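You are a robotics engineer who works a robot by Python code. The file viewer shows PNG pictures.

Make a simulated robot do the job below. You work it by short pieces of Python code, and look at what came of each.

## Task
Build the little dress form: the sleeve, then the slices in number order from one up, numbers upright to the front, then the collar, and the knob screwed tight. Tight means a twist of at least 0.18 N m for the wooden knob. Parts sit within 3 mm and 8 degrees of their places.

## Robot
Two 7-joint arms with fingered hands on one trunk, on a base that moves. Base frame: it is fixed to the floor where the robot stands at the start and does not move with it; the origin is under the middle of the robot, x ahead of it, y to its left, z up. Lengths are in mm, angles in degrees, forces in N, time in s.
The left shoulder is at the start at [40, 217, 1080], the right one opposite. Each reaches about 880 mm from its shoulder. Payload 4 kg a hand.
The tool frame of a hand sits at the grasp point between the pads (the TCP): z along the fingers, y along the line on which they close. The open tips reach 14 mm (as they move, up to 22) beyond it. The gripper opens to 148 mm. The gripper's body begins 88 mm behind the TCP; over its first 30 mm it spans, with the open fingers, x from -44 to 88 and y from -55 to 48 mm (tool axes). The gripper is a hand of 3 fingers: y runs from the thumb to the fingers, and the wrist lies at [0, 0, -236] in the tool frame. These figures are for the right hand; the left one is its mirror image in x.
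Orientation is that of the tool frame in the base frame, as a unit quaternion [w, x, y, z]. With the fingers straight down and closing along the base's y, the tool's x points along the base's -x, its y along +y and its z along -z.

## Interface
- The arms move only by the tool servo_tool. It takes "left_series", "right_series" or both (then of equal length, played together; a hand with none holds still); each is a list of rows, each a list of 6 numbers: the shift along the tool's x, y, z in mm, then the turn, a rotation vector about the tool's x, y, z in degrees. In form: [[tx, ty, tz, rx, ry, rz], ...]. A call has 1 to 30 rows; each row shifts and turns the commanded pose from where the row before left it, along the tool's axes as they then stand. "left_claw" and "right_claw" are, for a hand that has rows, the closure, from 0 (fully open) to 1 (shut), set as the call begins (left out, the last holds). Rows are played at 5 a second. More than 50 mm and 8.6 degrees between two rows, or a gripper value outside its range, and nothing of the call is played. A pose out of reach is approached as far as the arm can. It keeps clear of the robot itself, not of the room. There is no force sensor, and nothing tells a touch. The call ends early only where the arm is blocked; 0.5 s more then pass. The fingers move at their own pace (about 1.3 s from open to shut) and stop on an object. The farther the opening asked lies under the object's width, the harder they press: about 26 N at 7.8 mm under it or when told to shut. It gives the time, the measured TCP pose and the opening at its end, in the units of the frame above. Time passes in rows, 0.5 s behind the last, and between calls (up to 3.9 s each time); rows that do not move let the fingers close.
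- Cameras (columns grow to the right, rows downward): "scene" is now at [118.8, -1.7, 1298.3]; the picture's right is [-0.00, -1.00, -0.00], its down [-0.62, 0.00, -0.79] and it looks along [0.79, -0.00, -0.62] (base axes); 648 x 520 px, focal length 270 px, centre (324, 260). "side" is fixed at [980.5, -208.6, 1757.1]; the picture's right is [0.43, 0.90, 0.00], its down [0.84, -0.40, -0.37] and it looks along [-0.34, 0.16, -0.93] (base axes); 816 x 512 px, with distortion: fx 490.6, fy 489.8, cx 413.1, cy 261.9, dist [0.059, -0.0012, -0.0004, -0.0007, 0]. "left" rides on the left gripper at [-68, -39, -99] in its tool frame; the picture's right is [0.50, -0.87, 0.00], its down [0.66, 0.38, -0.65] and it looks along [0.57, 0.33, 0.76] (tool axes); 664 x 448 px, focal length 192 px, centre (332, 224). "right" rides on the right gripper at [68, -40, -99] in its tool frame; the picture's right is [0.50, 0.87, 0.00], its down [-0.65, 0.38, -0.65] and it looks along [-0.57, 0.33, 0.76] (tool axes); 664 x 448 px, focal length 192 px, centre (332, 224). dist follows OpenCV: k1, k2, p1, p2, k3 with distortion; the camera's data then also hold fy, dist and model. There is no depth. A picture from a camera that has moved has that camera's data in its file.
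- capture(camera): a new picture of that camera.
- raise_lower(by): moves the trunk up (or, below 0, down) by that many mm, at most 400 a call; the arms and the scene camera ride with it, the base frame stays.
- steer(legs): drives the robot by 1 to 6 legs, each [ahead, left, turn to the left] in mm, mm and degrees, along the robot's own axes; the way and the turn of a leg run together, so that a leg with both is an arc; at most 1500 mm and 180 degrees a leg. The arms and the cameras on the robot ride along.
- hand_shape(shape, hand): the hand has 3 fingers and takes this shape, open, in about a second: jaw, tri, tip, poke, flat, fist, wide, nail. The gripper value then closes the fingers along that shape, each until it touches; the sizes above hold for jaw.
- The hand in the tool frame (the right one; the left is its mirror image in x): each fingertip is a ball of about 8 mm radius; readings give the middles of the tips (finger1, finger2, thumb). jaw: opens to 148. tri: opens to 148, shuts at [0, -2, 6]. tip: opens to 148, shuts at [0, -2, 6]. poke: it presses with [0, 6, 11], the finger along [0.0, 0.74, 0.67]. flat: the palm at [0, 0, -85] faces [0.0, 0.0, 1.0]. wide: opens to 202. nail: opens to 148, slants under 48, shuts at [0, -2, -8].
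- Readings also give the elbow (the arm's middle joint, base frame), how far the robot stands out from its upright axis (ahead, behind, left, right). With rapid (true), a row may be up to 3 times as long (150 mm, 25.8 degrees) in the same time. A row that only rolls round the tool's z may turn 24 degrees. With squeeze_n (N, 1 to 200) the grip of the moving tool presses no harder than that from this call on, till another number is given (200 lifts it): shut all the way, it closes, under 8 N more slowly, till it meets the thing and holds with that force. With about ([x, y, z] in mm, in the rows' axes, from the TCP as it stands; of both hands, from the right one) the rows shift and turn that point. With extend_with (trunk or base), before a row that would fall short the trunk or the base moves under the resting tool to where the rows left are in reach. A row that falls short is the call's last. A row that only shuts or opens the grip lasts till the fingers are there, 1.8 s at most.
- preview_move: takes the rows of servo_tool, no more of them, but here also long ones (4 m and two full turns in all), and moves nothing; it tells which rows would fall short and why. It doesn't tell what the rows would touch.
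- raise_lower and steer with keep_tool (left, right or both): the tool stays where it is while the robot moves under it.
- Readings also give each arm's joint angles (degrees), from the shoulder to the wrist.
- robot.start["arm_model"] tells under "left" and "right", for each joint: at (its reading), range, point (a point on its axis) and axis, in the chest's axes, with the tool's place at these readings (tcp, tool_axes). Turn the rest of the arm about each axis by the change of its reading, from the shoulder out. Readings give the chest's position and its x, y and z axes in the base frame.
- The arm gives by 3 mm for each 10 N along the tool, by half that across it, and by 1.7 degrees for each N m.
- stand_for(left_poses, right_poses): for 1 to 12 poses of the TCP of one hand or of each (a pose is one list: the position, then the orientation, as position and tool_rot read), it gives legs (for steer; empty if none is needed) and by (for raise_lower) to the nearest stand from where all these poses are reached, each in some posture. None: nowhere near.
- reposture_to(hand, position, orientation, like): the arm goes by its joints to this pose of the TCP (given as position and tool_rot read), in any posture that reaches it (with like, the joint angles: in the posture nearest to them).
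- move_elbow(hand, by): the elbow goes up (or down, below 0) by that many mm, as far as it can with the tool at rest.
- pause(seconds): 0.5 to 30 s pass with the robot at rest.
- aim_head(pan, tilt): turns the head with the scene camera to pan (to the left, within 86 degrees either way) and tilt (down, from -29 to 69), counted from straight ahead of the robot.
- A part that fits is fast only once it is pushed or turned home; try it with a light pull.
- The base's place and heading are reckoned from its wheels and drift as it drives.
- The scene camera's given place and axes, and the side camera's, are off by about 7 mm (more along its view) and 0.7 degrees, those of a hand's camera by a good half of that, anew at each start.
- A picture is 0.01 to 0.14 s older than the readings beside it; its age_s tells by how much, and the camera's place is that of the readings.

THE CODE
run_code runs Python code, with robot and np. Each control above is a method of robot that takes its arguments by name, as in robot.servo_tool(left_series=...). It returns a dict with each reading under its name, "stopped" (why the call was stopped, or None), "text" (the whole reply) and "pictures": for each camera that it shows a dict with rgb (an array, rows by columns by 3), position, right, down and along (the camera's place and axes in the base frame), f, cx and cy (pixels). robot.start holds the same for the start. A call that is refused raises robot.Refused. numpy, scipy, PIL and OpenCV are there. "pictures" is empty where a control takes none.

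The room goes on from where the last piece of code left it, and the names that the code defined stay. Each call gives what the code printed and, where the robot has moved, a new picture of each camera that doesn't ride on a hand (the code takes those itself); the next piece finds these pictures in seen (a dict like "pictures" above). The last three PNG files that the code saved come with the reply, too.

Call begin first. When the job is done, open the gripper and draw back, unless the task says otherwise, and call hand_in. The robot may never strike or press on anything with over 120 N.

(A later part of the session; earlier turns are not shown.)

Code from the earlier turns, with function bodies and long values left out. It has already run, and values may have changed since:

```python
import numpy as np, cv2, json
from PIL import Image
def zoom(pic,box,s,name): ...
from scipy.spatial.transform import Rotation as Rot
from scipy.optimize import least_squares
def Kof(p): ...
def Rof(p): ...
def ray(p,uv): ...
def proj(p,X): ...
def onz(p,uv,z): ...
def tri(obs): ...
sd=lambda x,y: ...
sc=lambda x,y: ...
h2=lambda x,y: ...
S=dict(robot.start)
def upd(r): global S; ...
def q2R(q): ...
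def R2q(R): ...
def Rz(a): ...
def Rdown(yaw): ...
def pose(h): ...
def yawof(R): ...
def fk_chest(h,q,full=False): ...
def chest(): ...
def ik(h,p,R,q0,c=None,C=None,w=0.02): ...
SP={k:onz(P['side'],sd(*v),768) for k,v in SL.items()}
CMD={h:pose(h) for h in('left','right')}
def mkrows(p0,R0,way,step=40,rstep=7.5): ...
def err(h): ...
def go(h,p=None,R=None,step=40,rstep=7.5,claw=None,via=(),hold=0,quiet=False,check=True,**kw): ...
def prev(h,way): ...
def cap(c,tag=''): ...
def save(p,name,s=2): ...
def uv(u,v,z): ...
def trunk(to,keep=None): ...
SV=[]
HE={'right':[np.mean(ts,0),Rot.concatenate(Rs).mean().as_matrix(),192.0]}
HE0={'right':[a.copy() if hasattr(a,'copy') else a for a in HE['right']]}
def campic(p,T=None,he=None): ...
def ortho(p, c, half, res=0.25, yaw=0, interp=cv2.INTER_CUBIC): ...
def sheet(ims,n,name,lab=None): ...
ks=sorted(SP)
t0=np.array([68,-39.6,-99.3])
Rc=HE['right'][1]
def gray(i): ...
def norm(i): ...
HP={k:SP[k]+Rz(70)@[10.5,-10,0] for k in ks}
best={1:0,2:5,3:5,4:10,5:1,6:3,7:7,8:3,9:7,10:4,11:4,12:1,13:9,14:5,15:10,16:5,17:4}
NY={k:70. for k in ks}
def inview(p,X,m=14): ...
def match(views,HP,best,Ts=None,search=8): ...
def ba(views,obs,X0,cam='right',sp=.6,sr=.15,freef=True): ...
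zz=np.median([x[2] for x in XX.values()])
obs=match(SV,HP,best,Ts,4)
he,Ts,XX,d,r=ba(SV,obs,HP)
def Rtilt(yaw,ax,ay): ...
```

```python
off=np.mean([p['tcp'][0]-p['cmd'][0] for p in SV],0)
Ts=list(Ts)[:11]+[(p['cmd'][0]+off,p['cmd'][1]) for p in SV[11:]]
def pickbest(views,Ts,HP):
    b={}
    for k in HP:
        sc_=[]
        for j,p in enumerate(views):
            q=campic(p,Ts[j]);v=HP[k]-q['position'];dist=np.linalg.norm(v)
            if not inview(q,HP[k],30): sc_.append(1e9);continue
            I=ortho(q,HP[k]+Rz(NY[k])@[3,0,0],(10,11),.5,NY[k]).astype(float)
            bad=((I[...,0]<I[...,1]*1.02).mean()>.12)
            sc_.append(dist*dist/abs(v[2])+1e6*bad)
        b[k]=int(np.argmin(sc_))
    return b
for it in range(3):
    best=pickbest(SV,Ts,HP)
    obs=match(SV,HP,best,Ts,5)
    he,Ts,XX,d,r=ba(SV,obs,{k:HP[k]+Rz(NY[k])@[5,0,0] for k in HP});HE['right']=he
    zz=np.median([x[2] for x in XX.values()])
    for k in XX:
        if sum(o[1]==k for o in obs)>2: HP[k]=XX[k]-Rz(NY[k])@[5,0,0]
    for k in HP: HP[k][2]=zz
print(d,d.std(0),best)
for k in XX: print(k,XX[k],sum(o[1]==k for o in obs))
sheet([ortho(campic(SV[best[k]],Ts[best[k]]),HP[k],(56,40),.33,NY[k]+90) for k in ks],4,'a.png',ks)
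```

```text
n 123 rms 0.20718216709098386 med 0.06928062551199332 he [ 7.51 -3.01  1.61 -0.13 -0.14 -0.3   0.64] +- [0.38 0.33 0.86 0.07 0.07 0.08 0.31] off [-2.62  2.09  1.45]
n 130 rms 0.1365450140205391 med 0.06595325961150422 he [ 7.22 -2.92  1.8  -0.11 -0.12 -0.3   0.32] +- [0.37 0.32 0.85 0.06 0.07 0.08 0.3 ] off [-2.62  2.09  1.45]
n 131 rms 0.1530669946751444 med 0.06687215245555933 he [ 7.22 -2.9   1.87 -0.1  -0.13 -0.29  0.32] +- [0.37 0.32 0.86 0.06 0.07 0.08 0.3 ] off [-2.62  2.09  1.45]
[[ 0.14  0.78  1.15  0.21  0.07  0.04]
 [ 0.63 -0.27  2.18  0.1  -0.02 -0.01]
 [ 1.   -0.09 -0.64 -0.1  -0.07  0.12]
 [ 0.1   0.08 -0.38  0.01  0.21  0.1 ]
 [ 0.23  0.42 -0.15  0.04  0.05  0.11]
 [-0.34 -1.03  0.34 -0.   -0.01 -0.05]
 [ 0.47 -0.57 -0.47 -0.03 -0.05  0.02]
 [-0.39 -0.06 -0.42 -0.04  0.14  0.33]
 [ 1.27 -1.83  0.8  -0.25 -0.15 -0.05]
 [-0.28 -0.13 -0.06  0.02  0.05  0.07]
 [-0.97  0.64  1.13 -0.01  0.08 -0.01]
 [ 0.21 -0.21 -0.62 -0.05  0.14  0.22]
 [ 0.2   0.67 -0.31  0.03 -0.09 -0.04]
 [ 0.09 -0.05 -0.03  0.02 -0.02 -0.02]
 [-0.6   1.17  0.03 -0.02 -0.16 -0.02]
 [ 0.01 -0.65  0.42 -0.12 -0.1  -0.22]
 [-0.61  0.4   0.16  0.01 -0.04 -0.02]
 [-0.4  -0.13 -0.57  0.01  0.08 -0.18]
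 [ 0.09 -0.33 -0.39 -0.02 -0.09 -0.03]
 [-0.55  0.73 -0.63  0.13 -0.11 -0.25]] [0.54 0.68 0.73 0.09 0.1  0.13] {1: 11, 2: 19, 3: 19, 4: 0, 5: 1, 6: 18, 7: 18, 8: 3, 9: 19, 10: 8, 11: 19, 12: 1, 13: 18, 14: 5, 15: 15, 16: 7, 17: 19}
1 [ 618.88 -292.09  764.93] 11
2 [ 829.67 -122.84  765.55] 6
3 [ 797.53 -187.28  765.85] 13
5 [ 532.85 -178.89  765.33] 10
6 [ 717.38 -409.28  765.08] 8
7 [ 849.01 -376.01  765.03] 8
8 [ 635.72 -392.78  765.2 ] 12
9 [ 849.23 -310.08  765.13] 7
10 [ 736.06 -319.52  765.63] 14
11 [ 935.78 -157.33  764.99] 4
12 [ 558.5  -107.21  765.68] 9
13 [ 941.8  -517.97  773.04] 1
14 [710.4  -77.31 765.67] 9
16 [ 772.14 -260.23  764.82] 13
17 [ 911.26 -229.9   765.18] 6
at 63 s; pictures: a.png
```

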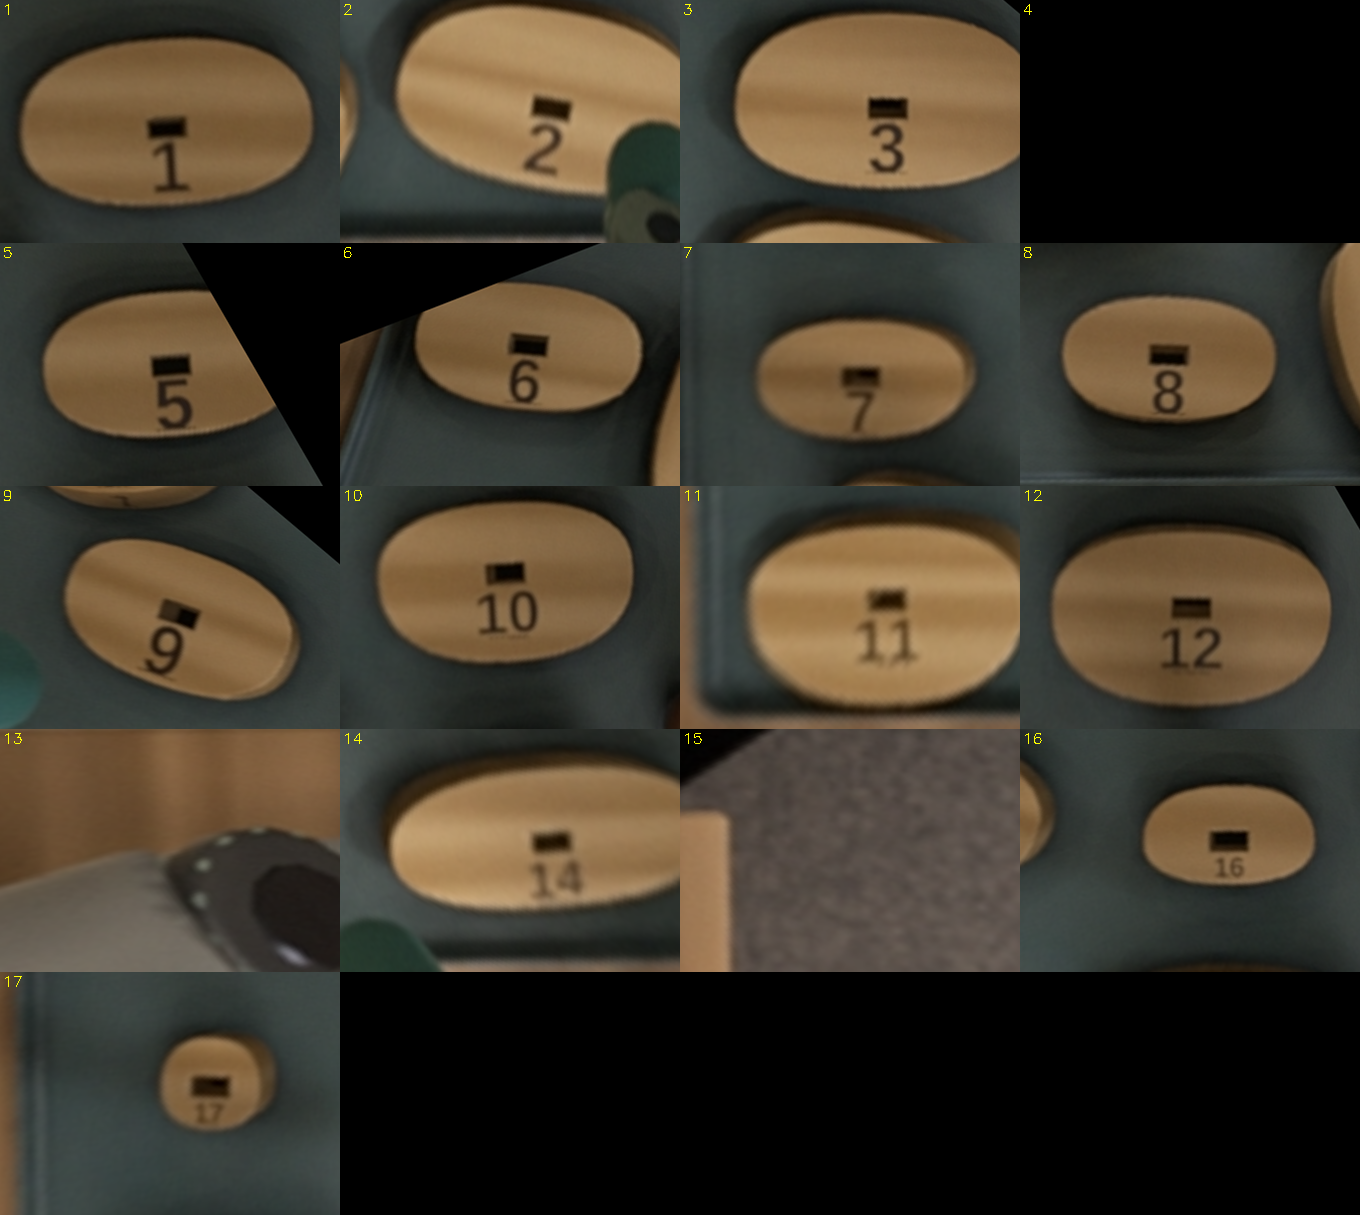

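```python
for k in (4,13,15):
    HP[k]=SP[k]+Rz(70)@[10.5,-10,0];HP[k][2]=zz
# finger mask for the open hand
stack=np.array([p['rgb'] for p in SV]).astype(np.float32)
FM=np.zeros((448,664),np.uint8)
for poly in ([(165,138),(228,138),(228,180),(218,240),(250,350),(255,448),(140,448),(145,215),(160,180)],[(438,140),(498,140),(505,200),(520,220),(520,448),(405,448),(420,330),(448,240),(438,180)],[(316,272),(347,272),(355,448),(305,448)],[(0,365),(664,365),(664,448),(0,448)]):
    cv2.fillPoly(FM,[np.array(poly,np.int32)],1)
def mosaic(views,Ts,c,half,res,yaw,pw=8):
    num=0;den=0
    for p,T in zip(views,Ts):
        q=campic(p,T);I=ortho(q,c,half,res,yaw).astype(np.float32)
        m=dict(q);m['rgb']=(1-FM).astype(np.float32);M=ortho(m,c,half,res,yaw,cv2.INTER_LINEAR)
        M=cv2.GaussianBlur(cv2.erode(M,np.ones((9,9))),(0,0),2)**4*(M>.99)
        hx,hy=half;gx,gy=np.meshgrid(np.arange(-hx,hx+1e-6,res),np.arange(hy,-hy-1e-6,-res));R=Rz(yaw)
        X=np.array(c)+gx[...,None]*R[:,0]+gy[...,None]*R[:,1]
        dist=np.linalg.norm(X-q['position'],axis=2);h=q['position'][2]-c[2]
        w=M*(h/dist**2*200)**pw
        num=num+I*w[...,None];den=den+w
    return (num/(den[...,None]+1e-30)).clip(0,255).astype(np.uint8)
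MC=uv(750,10,zz)
M=mosaic(SV,Ts,MC,(220,260),.4,-110)
Image.fromarray(M).save('a.png')
q=campic(SV[0],Ts[0]);im=cv2.resize(q['rgb'],None,fx=2,fy=2)
for t in SV[0]['tips']:
    X=Ts[0][0]+Ts[0][1]@t;u=proj(q,X);c=(X-q['position'])@Rof(q).T
    cv2.circle(im,tuple(int(a) for a in u*2+.5),int(8/c[2]*192*2),(255,0,0),1)
Image.fromarray(im).save('b.png')
```

```text
at 63 s; pictures: a.png, b.png
```

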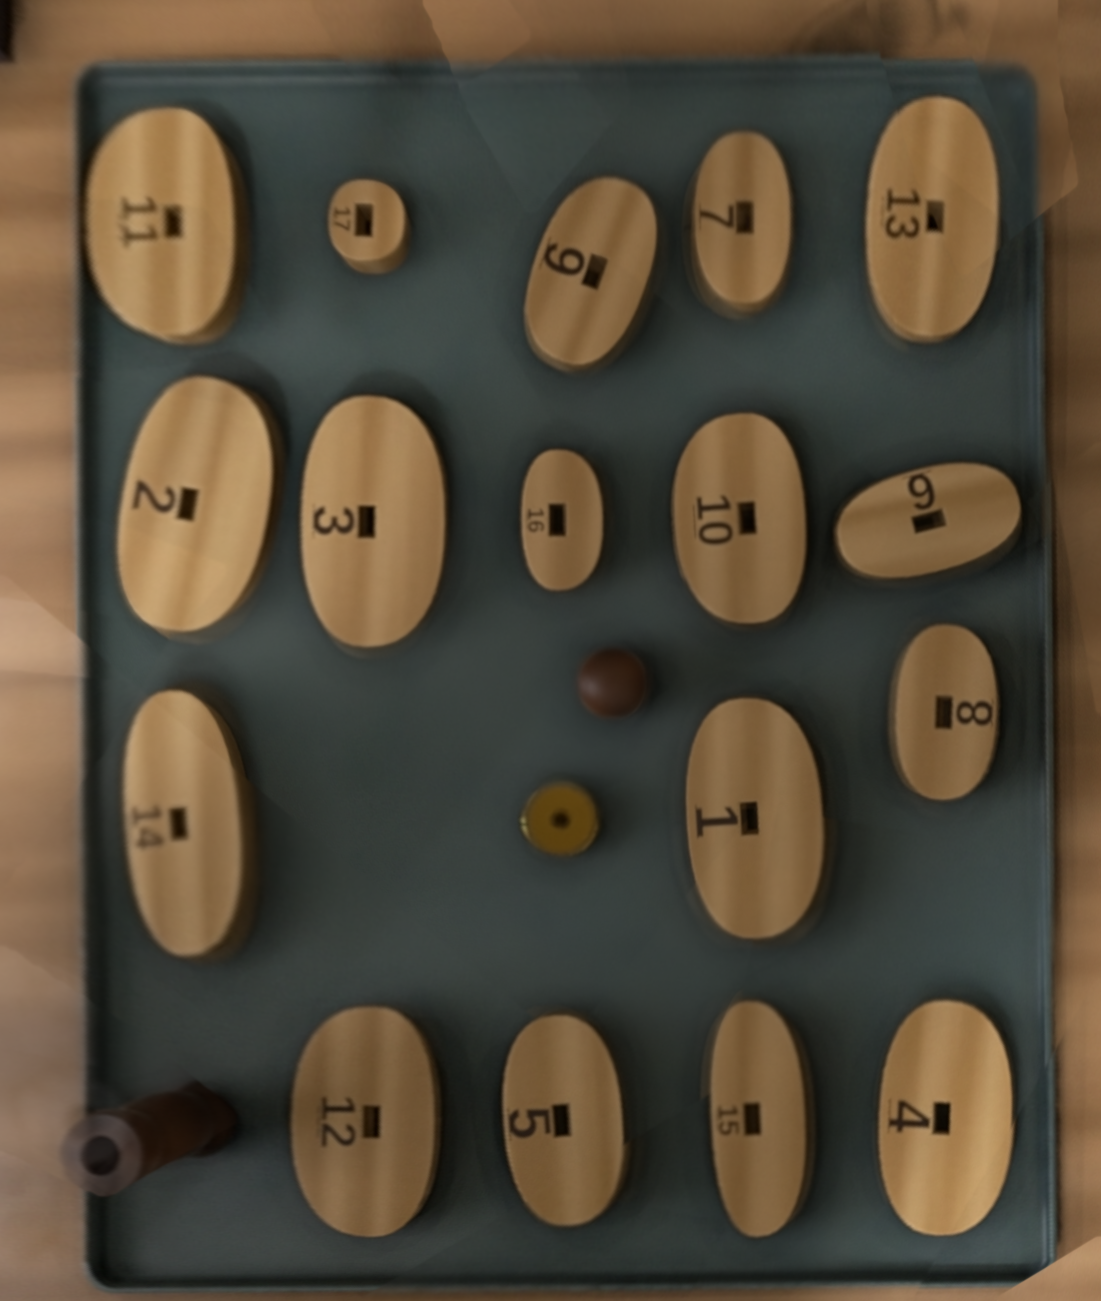

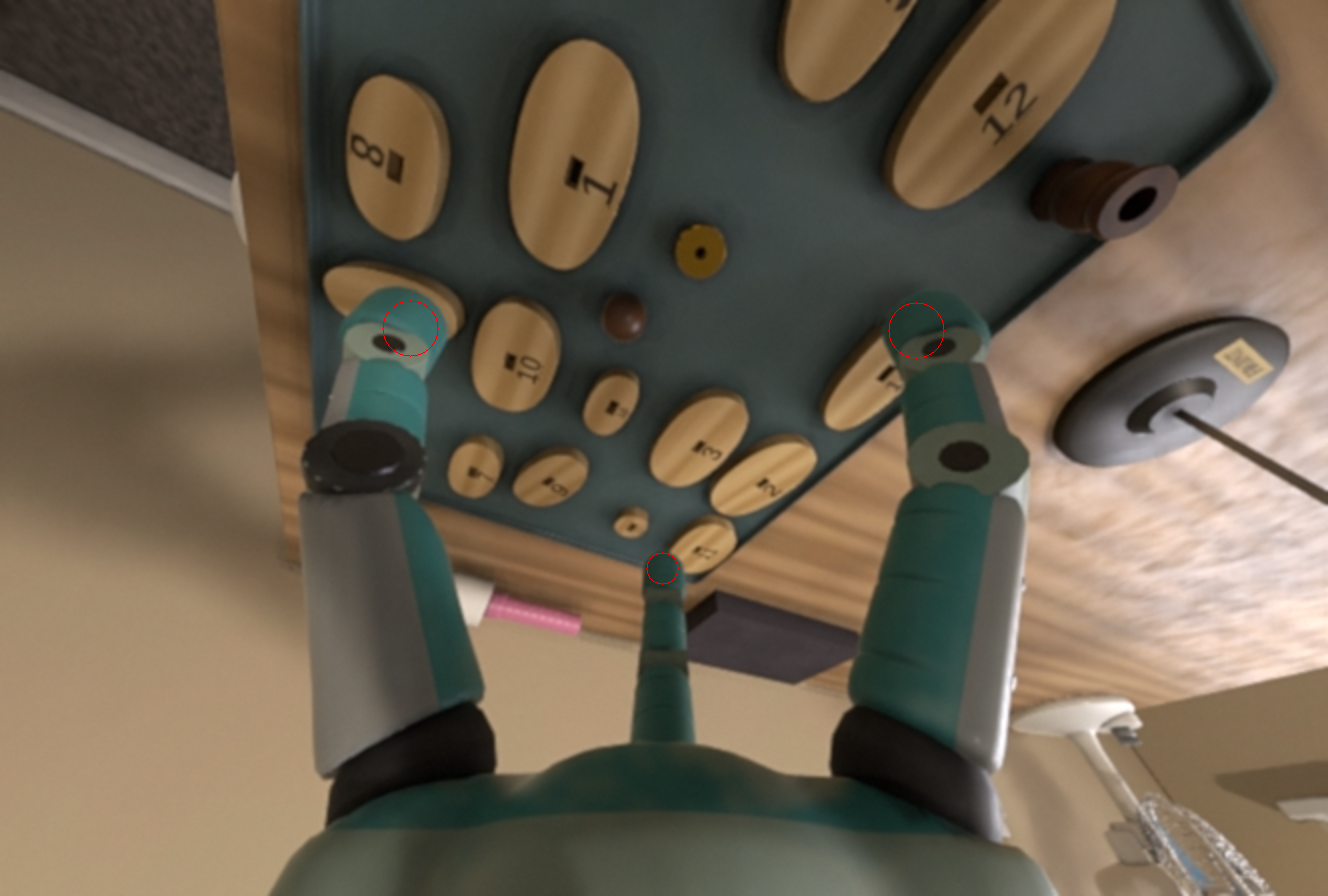

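```python
def claw(h,c,n=1,**kw):
    r=upd(robot.servo_tool(**{h+'_series':[[0.]*6]*n,h+'_claw':float(c)},**kw)); return r
go('right',uv(700,100,1000),-20)
ims=[];lab=[]
for sh in ('jaw','tri','tip','nail'):
    upd(robot.hand_shape(shape=sh,hand='right'))
    for c in (.2,.4,.5,.6,.7,.8,.9,1):
        claw('right',c,2); print(sh,c,S['right_finger_gap'],S['right_fingertips'])
        if c in(.5,.8): ims.append(cap('right')['rgb'][100:400,150:510]);lab.append(f'{sh} {c}')
        if c in(.5,.8): s_=cap('scene');u=proj(s_,CMD['right'][0]).astype(int);ims.append(cv2.resize(s_['rgb'][u[1]-70:u[1]+30,u[0]-60:u[0]+60],None,fx=3,fy=3,interpolation=cv2.INTER_CUBIC));lab.append('')
upd(robot.hand_shape(shape='jaw',hand='right'))
sheet(ims,4,'a.png',lab)
```

```text
right at [ 693.4 -137.8 1004.2] err [1.  4.  4.2] [-0.11  0.02  0.08] gap 148.0 q [ 116   68 -110  118 -115  109  137] cz 1173.9
jaw 0.2 114.8 [[58.2, 33.0, 6.2], [-58.2, 32.4, 6.0], [0.3, -66.7, 5.7]]
jaw 0.4 88.4 [[45.6, 26.2, 5.5], [-45.5, 26.1, 5.4], [0.1, -52.3, 6.0]]
jaw 0.5 73.1 [[39.3, 21.1, 5.6], [-39.2, 22.1, 5.8], [-0.2, -44.8, 7.3]]
jaw 0.6 57.9 [[31.3, 18.8, 6.1], [-32.3, 19.3, 5.6], [0.1, -37.5, 5.3]]
jaw 0.7 45.1 [[25.3, 14.3, 5.4], [-25.8, 14.5, 5.2], [0.3, -29.3, 5.4]]
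jaw 0.8 29.2 [[17.6, 9.7, 5.0], [-18.1, 9.7, 4.8], [0.5, -21.9, 5.0]]
jaw 0.9 14.6 [[12.4, 6.9, 5.2], [-10.8, 7.3, 4.7], [-0.1, -14.8, 6.6]]
jaw 1 0.1 [[4.8, 4.0, 5.6], [-5.7, 4.1, 5.8], [-0.3, -4.7, 6.1]]
tri 0.2 113.2 [[57.7, 33.1, 6.2], [-57.3, 33.6, 6.1], [-0.2, -67.0, 6.3]]
tri 0.4 89.2 [[44.8, 26.3, 6.5], [-45.1, 25.5, 5.7], [0.7, -53.2, 5.7]]
tri 0.5 73.6 [[38.1, 21.6, 5.2], [-38.1, 22.0, 5.6], [0.1, -44.4, 6.1]]
tri 0.6 58.6 [[31.8, 19.0, 6.5], [-32.2, 18.1, 6.9], [0.1, -37.0, 5.6]]
tri 0.7 41.7 [[22.6, 13.1, 3.7], [-22.4, 13.3, 5.1], [-0.2, -26.2, 5.0]]
tri 0.8 27.0 [[16.3, 8.9, 3.5], [-15.4, 8.4, 5.3], [0.2, -20.1, 4.8]]
tri 0.9 15.3 [[11.6, 5.4, 3.8], [-10.9, 6.3, 5.4], [-0.1, -14.2, 4.9]]
tri 1 0.0 [[4.7, 3.3, 6.5], [-4.9, 2.5, 6.1], [-0.3, -4.9, 5.9]]
tip 0.2 117.6 [[58.1, 34.5, 6.9], [-57.1, 33.1, 5.3], [0.0, -66.5, 6.1]]
tip 0.4 88.4 [[45.3, 26.2, 6.4], [-45.2, 26.2, 5.7], [-0.6, -51.8, 6.0]]
tip 0.5 73.2 [[38.1, 22.0, 4.4], [-37.0, 21.3, 5.1], [-0.8, -45.6, 5.8]]
tip 0.6 58.7 [[32.4, 19.2, 5.8], [-33.5, 18.0, 5.8], [0.5, -38.2, 6.2]]
tip 0.7 44.2 [[25.0, 14.5, 4.5], [-25.1, 14.2, 5.6], [0.5, -29.6, 6.2]]
tip 0.8 28.9 [[18.0, 9.6, 5.7], [-17.0, 9.7, 5.2], [-0.3, -20.9, 5.0]]
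tip 0.9 16.0 [[11.7, 6.7, 5.2], [-10.4, 6.7, 4.6], [0.1, -15.3, 5.2]]
tip 1 0.0 [[4.8, 3.8, 5.8], [-5.1, 4.0, 5.5], [-0.2, -4.9, 4.7]]
nail 0.2 117.5 [[56.2, 33.0, 7.0], [-57.0, 33.0, 6.2], [-0.1, -66.7, 6.0]]
nail 0.4 88.7 [[44.3, 26.1, 6.6], [-44.9, 26.1, 5.4], [-0.3, -52.2, 5.7]]
nail 0.5 73.6 [[39.1, 21.8, 6.5], [-38.8, 21.8, 5.9], [0.0, -45.0, 5.3]]
nail 0.6 57.3 [[27.4, 16.8, -3.1], [-26.8, 16.6, -2.7], [0.2, -32.3, -1.6]]
nail 0.7 42.7 [[25.1, 14.9, -7.9], [-25.8, 15.4, -8.0], [0.0, -29.4, -7.5]]
nail 0.8 28.7 [[20.3, 11.5, -8.3], [-19.2, 11.7, -8.6], [0.6, -23.0, -8.3]]
nail 0.9 13.6 [[12.9, 7.0, -7.7], [-12.5, 7.5, -8.2], [-0.5, -15.1, -7.7]]
nail 1 0.0 [[5.0, 4.2, -7.8], [-5.1, 3.2, -8.2], [0.2, -5.2, -8.4]]
at 112 s; pictures: scene, side, a.png
```

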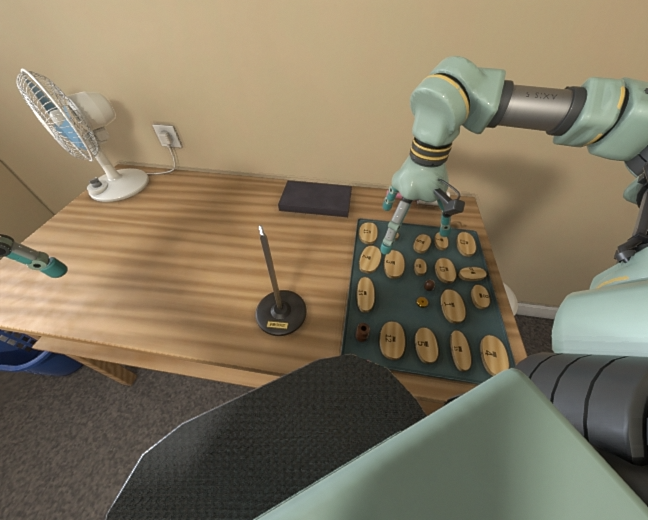

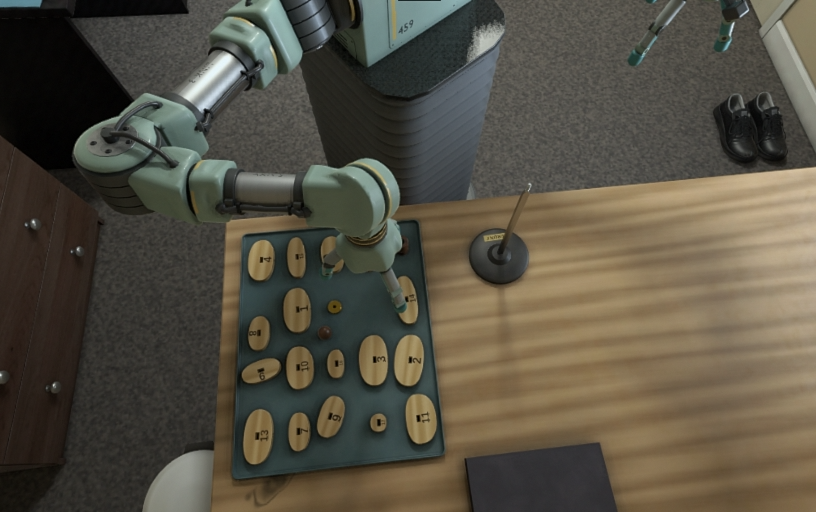

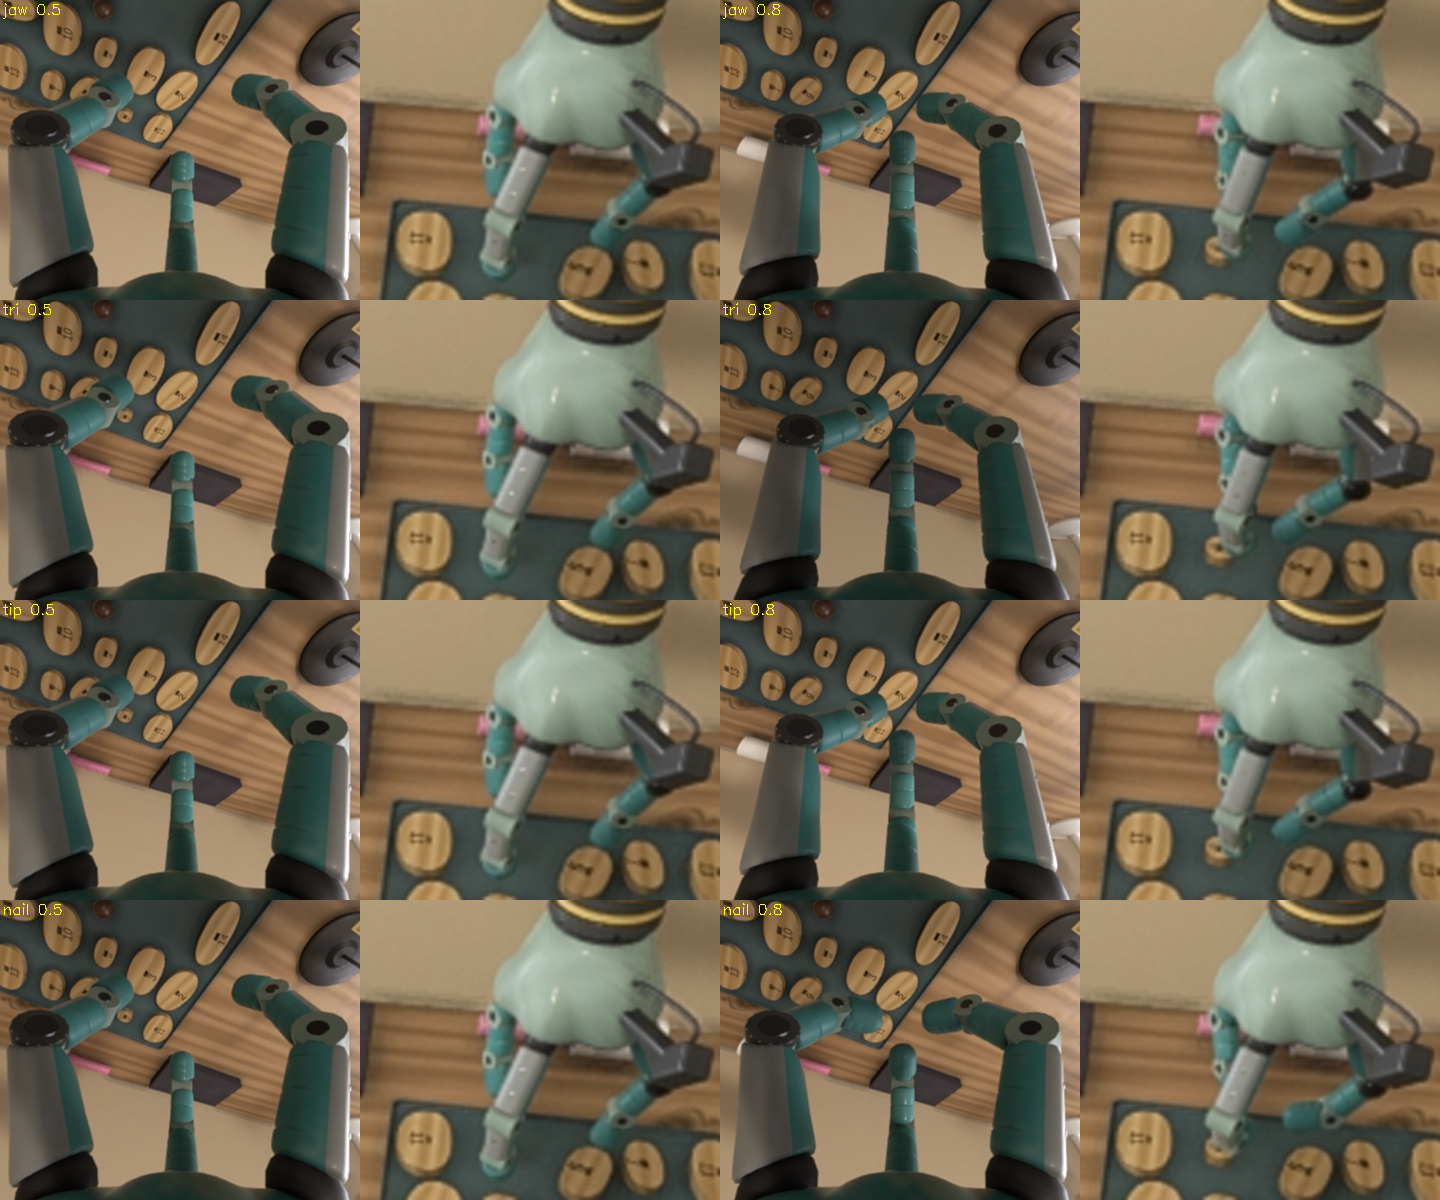

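```python
print(err('right'))
go('right',uv(700,100,1110),0)
trunk(1250,keep='right')
go('right',[685,145,1110],70)
PV=[]
for z,yaw,dx in [(1060,70,0),(1020,70,15),(1020,40,15),(1060,10,0),(1020,-10,15),(1060,70,0),(1020,130,15),(1060,160,0)]:
    off_=Rdown(yaw)@np.array([-.866,.5,0])*dx
    go('right',np.array([685,147,z])+off_,yaw,step=20,hold=1)
    PV.append(cap('right','post'))
go('right',[685,145,1110],70)
ims=[]
for p in PV:
    q=campic(p);u=proj(q,[683,150,1045]).astype(int)
    ims.append(cv2.resize(p['rgb'][u[1]-45:u[1]+45,u[0]-25:u[0]+25],None,fx=7,fy=7,interpolation=cv2.INTER_CUBIC))
sheet(ims,4,'a.png',range(8))
```

```text
(array([0.6, 2.5, 3.2]), array([0.  , 0.  , 0.08]))
right at [ 687.1 -138.  1112. ] err [-5.3  3.8  2. ] [ 0.   -0.11 -0.23] gap 147.9 q [ 131   65 -109  111 -112  126  107] cz 1173.9
t: 113.0
left_position: [557.5, 469.9, 1121.5]
left_tool_rot: [-0.001, -0.132, 0.991, 0.0]
left_finger_gap: 148.1
left_shape: jaw
left_fingertips: [[-71.0, 40.5, 5.6], [71.8, 40.2, 6.6], [0.0, -81.6, 6.5]]
left_joint angles: [124.9, 50.1, -103.0, 108.6, -105.1, 119.0, -72.9]
left_elbow: [333.3, 634.3, 1315.9]
right_position: [687.1, -138.0, 1112.0]
right_tool_rot: [0.001, 0.002, 1.0, 0.0]
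right_finger_gap: 147.9
right_shape: jaw
right_fingertips: [[70.8, 40.9, 6.6], [-71.2, 40.8, 5.9], [0.5, -82.0, 6.4]]
right_joint angles: [130.9, 64.6, -108.9, 111.1, -112.1, 125.7, 106.6]
right_elbow: [526.7, -359.6, 1283.9]
right joints allow a turn about the tool's z of: [70.0, -280.0]
trunk travel left (down, up): [-339.0, 167.0]
robot x, y, heading: [210.0, 105.6, 15.0]
stands out: [524.0, 276.0, 550.0, 608.0]
chest position: [214.8, 107.7, 1173.9]
chest axes: [[0.966, 0.2586, -0.0036], [-0.2586, 0.966, 0.0004], [0.0036, 0.0005, 1.0]]
head pan, tilt: [-25.0, 50.0]
Traceback (most recent call last):
  File "code18", line 3, in <module>
    go('right',uv(700,100,1110),0)
    ~~^^^^^^^^^^^^^^^^^^^^^^^^^^^^
  File "code8", line 34, in go
    print(r['text']); raise RuntimeError('off')
                      ^^^^^^^^^^^^^^^^^^^^^^^^^
RuntimeError: off
at 113 s; pictures: scene, side
```

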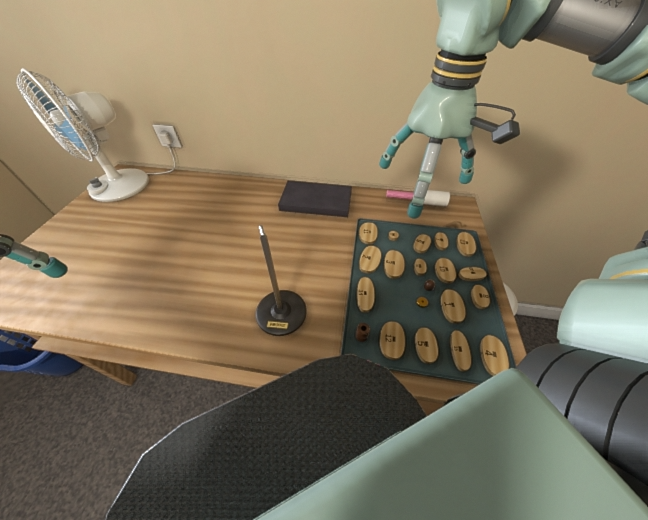

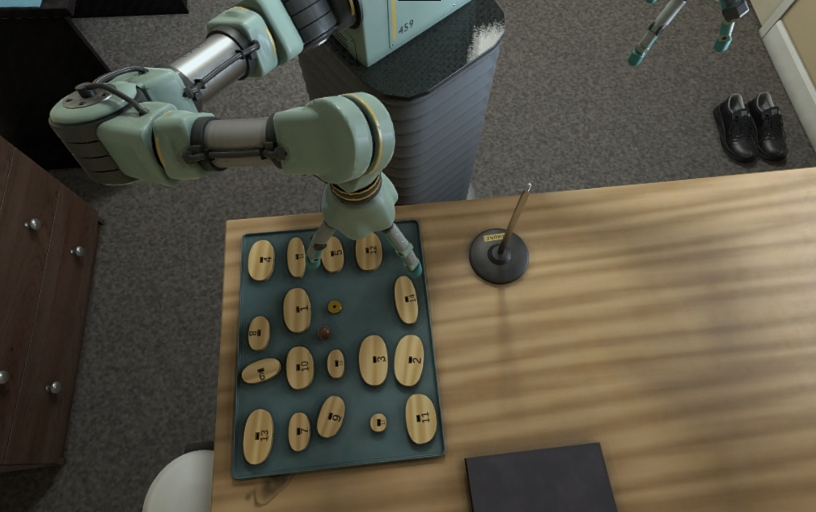

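```python
CMD['right']=(CMD['right'][0]+[-2.6,2.1,1.5],CMD['right'][1])
for i in range(3): go('right',hold=1)
trunk(1250,keep='right')
go('right',[685,145,1110],70,hold=2)
PV=[]
for z,yaw,dx in [(1060,70,0),(1020,70,15),(1020,40,15),(1060,10,0),(1020,-10,15),(1060,70,0),(1020,130,15),(1060,160,0)]:
    off_=Rdown(yaw)@np.array([-.866,.5,0])*dx
    go('right',np.array([685,147,z])+off_,yaw,step=20,hold=2)
    PV.append(cap('right','post'))
go('right',[685,145,1110],70,hold=2)
ims=[]
for p in PV:
    q=campic(p);u=proj(q,[683,150,1045]).astype(int)
    ims.append(cv2.resize(p['rgb'][u[1]-45:u[1]+45,u[0]-25:u[0]+25],None,fx=7,fy=7,interpolation=cv2.INTER_CUBIC))
sheet(ims,4,'a.png',range(8))
```

```text
right at [ 687.3 -138.  1112.3] err [-2.5  1.7  0.8] [-0.11 -0.23 -0.23] gap 147.9 q [ 131   64 -109  111 -112  126  107] cz 1173.9
right at [ 687.5 -138.  1112.1] err [-2.3  1.7  0.6] [-0.11 -0.23 -0.23] gap 147.9 q [ 131   64 -109  111 -112  126  107] cz 1173.9
right at [ 687.4 -138.1 1112.1] err [-2.4  1.6  0.6] [-0.11 -0.23 -0.23] gap 147.9 q [ 131   64 -109  111 -112  126  107] cz 1173.9
trunk 1247.4 {'left': array([-1.9,  0.9,  3. ]), 'right': array([-0.3,  2. ,  0.3])}
right at [ 684.   146.5 1110.7] err [-1.   1.5  0.7] [-0.09 -0.07  0.05] gap 147.9 q [ 111   25 -101  103 -104  102   79] cz 1253.0
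right at [ 685.   148.8 1062.4] err [0.  1.8 2.4] [-0.25 -0.04  0.05] gap 147.9 q [ 105   25 -102  105 -108   97   83] cz 1253.0
right at [ 683.5  165.  1021.9] err [1.1  3.23 1.9 ] [-0.25 -0.04  0.05] gap 147.9 q [ 101   22 -104  104 -111   94   86] cz 1253.0
right at [ 691.2  163.  1021.2] err [1.07 1.9  1.2 ] [-0.19  0.18 -0.01] gap 147.9 q [  99   23 -102  102 -112   96  114] cz 1252.9
right at [ 685.   149.2 1060.7] err [0.  2.2 0.7] [-0.12  0.1  -0.24] gap 147.9 q [ 102   26  -97  104 -113  103  141] cz 1252.9
right at [ 699.3  153.3 1021.2] err [0.2  1.17 1.2 ] [-0.24 -0.09 -0.21] gap 147.9 q [  96   25  -97  102 -118  102  160] cz 1252.9
right at [ 685.8  148.2 1059.6] err [ 0.8  1.2 -0.4] [-0.28 -0.2  -0.04] gap 147.9 q [ 105   25 -103  105 -108   97   83] cz 1252.9
right at [ 670.1  152.9 1020. ] err [-0.8   0.77  0.  ] [-0.21  0.1  -0.31] gap 147.9 q [ 104   23 -108  108 -107   89   30] cz 1252.9
right at [ 685.2  146.8 1061. ] err [ 0.2 -0.2  1. ] [-0.09  0.13 -0.15] gap 147.9 q [ 110   24 -109  105 -102   90   -6] cz 1252.9
right at [ 684.2  145.5 1111.3] err [-0.8  0.5  1.3] [-0.23  0.12 -0.36] gap 147.9 q [ 112   25 -103  103 -102  100   79] cz 1248.5
at 135 s; pictures: scene, side, a.png
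```

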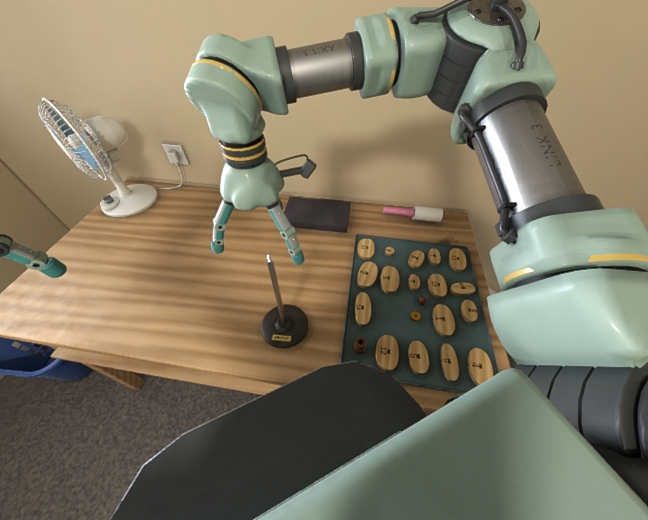

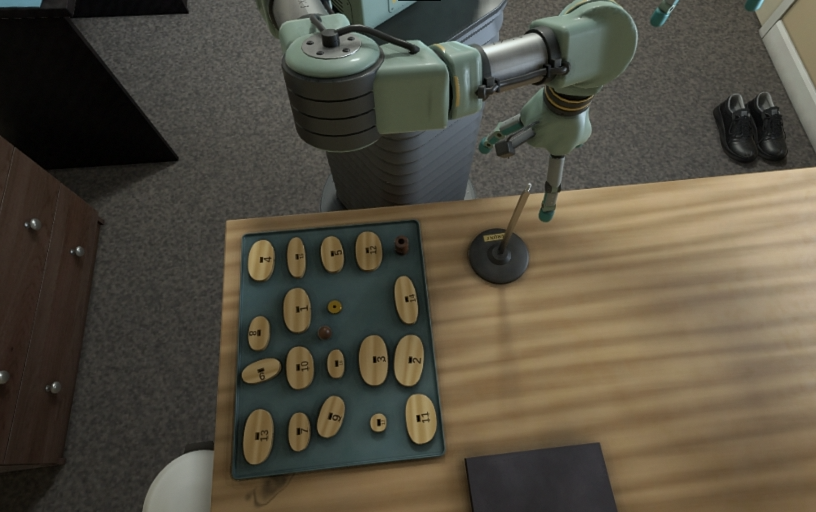

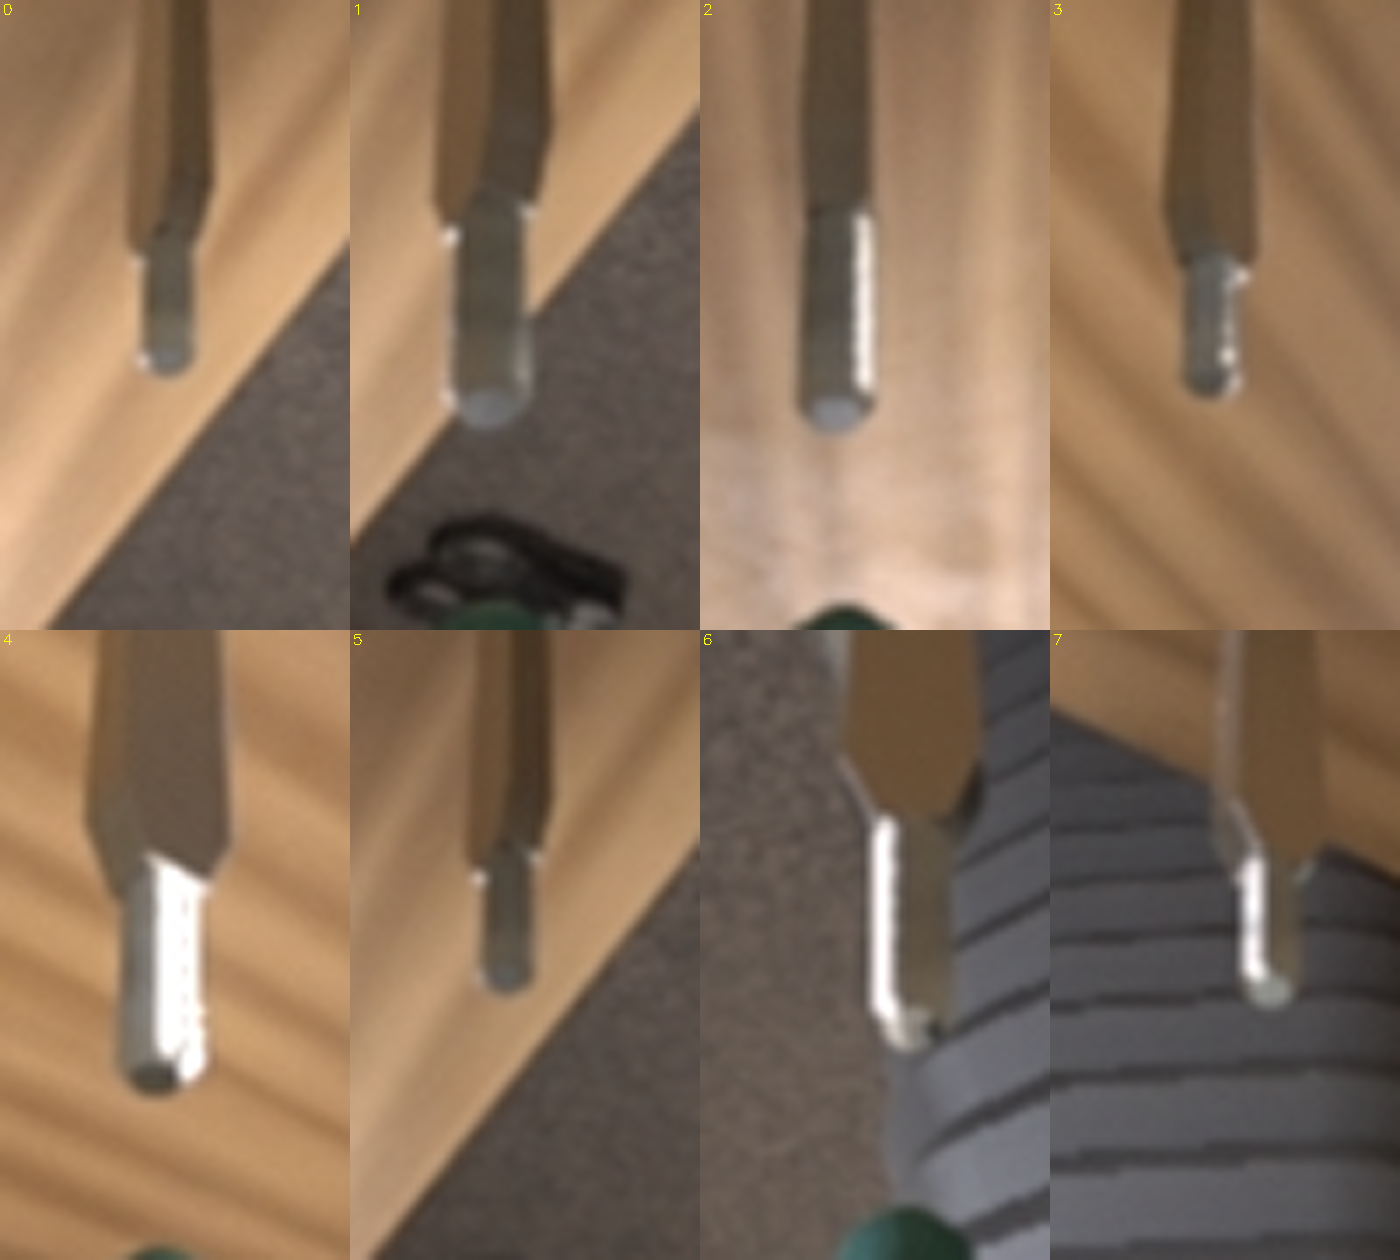

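```python
px=[(167,358),(135,405),(135,410),(158,381),(154,447),(156,347),(205,401),(220,361)]
offp=np.mean([p['tcp'][0]-p['cmd'][0] for p in PV],0);print(offp)
ob=[];ob2=[]
for p,a in zip(PV,px):
    q=campic(p);u=proj(q,[683,150,1045]).astype(int)
    w=np.array([u[0]-25+(a[0]+.5)/7-.5,u[1]-45+(a[1]+.5)/7-.5])
    ob.append((q,w));ob2.append((campic(p,(p['cmd'][0]+offp,p['cmd'][1])),w))
print(tri(ob));print(tri(ob2))
TIP=tri(ob2)[0]
def vplane(p,c,az,hw,z0,z1,res=.1):
    # picture of the vertical plane through c whose horizontal direction is az
    gx,gz=np.meshgrid(np.arange(-hw,hw+1e-6,res),np.arange(z1,z0-1e-6,-res))
    X=np.array(c)+gx[...,None]*Rz(az)[:,0]+gz[...,None]*np.array([0,0,1.])
    u=proj(p,X.reshape(-1,3)).reshape(gx.shape+(2,))
    return cv2.remap(p['rgb'],u[...,0].astype(np.float32),u[...,1].astype(np.float32),cv2.INTER_CUBIC)
ims=[]
for q,w in ob2:
    v=TIP-q['position'];az=np.degrees(np.arctan2(v[1],v[0]));print(round(az,1),end=' ')
    ims.append(vplane(q,TIP,az-90,8.5,-60,5))
sheet(ims,8,'a.png',range(8))
sheet([ortho(q,[TIP[0],TIP[1],760],65,.4,-110) for q,w in ob2],4,'b.png')
```

```text
[0.32 1.51 1.  ]
(array([ 685.76,  147.5 , 1055.13]), [array([-1.1,  0.2]), array([ 2.2, -2.3]), array([ 0.2, -0.3]), array([-1.6,  0.5]), array([-2.3, -0.9]), array([0.4, 2.2]), array([-1., -1.]), array([-1.8,  0.8])])
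(array([ 685.58,  147.92, 1054.37]), [array([-0.6,  1.6]), array([0.2, 1. ]), array([-0.4,  0.5]), array([ 0. , -0.2]), array([-1.5, -2.1]), array([-0. ,  0.2]), array([ 0.5, -2.2]), array([-0.1,  0.7])])
99.3 99.1 68.9 39.0 18.7 99.3 159.6 -170.2
at 135 s; pictures: a.png, b.png
```

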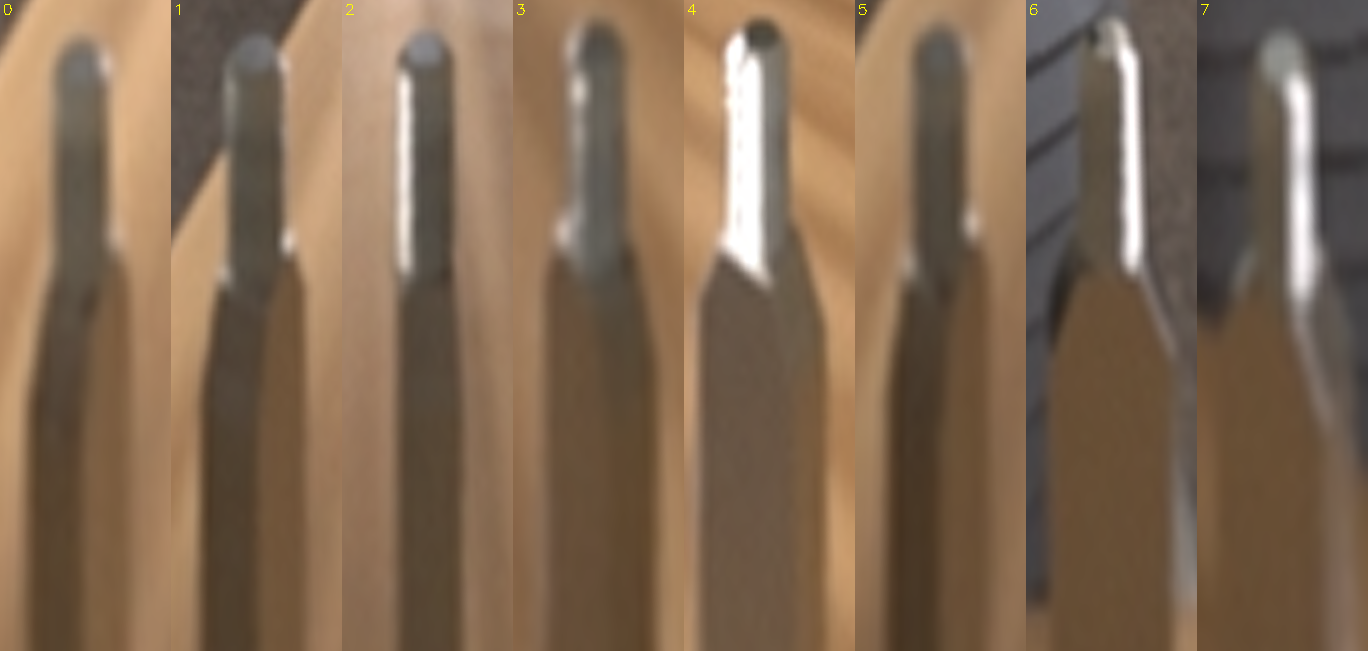

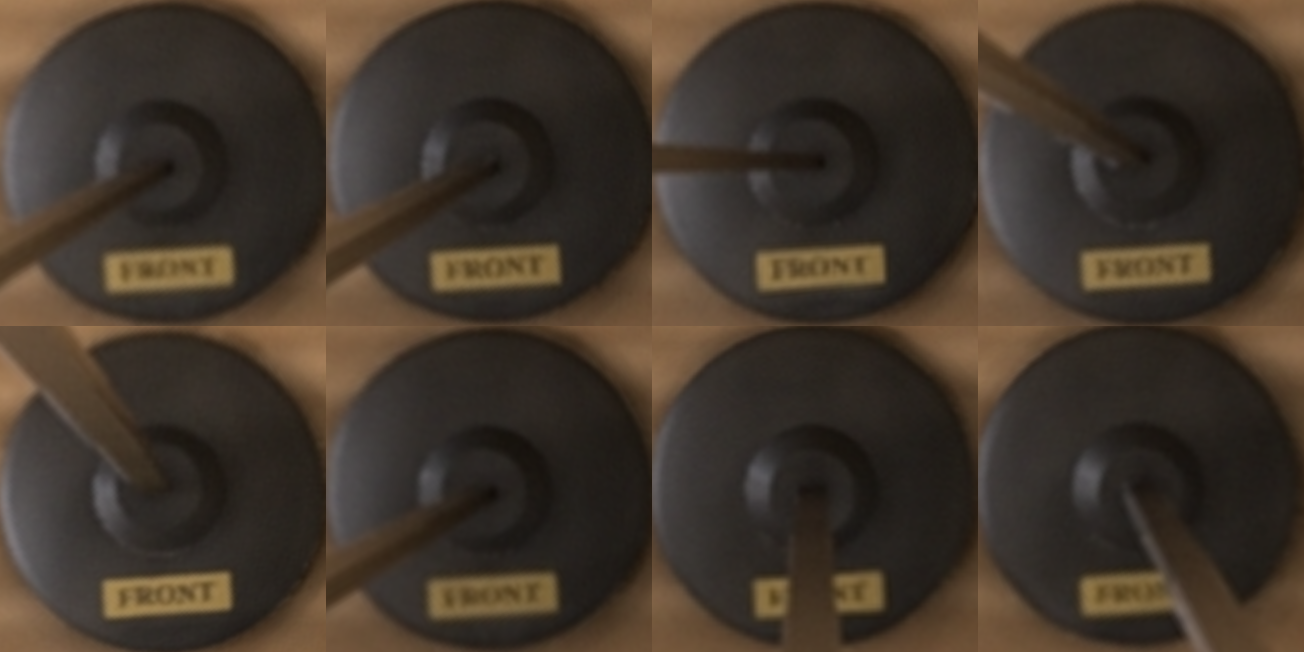

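```python
CMD['right']=(CMD['right'][0]+[0,1.2,.8],CMD['right'][1])
BAR=73.
go('right',uv(660,150,1100),30)
go('right',uv(620,120,950),20)
SV2=[]
for p_,yaw in [(uv(575,150,850),20),(uv(600,170,850),70),(uv(600,130,850),-10),(uv(690,-10,830),20),(uv(710,0,830),80)]:
    go('right',p_,yaw,hold=2); SV2.append(cap('right','parts'))
ims=[]
for p,X in zip(SV2+SV2[3:],[uv(560,152,780)]*3+[uv(680,0,757)]*2+[uv(735,-20,765)]*2):
    q=campic(p);u=proj(q,X).astype(int);u=np.clip(u,50,1000);print(u)
    ims.append(cv2.resize(p['rgb'][u[1]-50:u[1]+50,u[0]-42:u[0]+42],None,fx=4,fy=4,interpolation=cv2.INTER_CUBIC))
sheet(ims,4,'a.png',range(8))
```

```text
right at [ 671.4  -83.4 1100.8] err [-0.21 -2.13  0.8 ] [ 0.   0.  -0.2] gap 147.9 q [ 119   61 -110  122 -109  107  100] cz 1250.6
right at [625.  -97.8 951.7] err [ 1.14 -1.78  1.7 ] [-0.13  0.09 -0.19] gap 147.9 q [  98   66 -114  133 -126   90  126] cz 1253.9
right at [593.9 -51.4 849.8] err [ 2.28  1.23 -0.2 ] [ 0.02 -0.11 -0.19] gap 147.9 q [  82   55 -118  132 -141   81  145] cz 1248.2
right at [624.  -44.  850.3] err [ 2.11 -1.77  0.3 ] [ 0.09  0.07 -0.2 ] gap 147.9 q [  91   50 -127  126 -133   71   97] cz 1247.0
right at [608.3 -81.4 851.1] err [-0.11 -1.53  1.1 ] [-0.12 -0.1  -0.44] gap 147.9 q [  78   61 -112  129 -140   83  166] cz 1246.5
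right at [ 645.9 -243.3  830.4] err [-0.02 -1.36  0.4 ] [ 0.02 -0.11 -0.08] gap 147.9 q [  82   80 -119  113 -126   67  105] cz 1252.3
right at [ 668.5 -239.9  830.2] err [ 0.39 -0.63  0.2 ] [ 0.    0.   -0.07] gap 147.9 q [  87   76 -124  109 -122   66   44] cz 1252.4
[348 172]
[378 183]
[380 160]
[345 182]
[354 193]
[285 186]
[323 146]
at 149 s; pictures: scene, side, a.png
```

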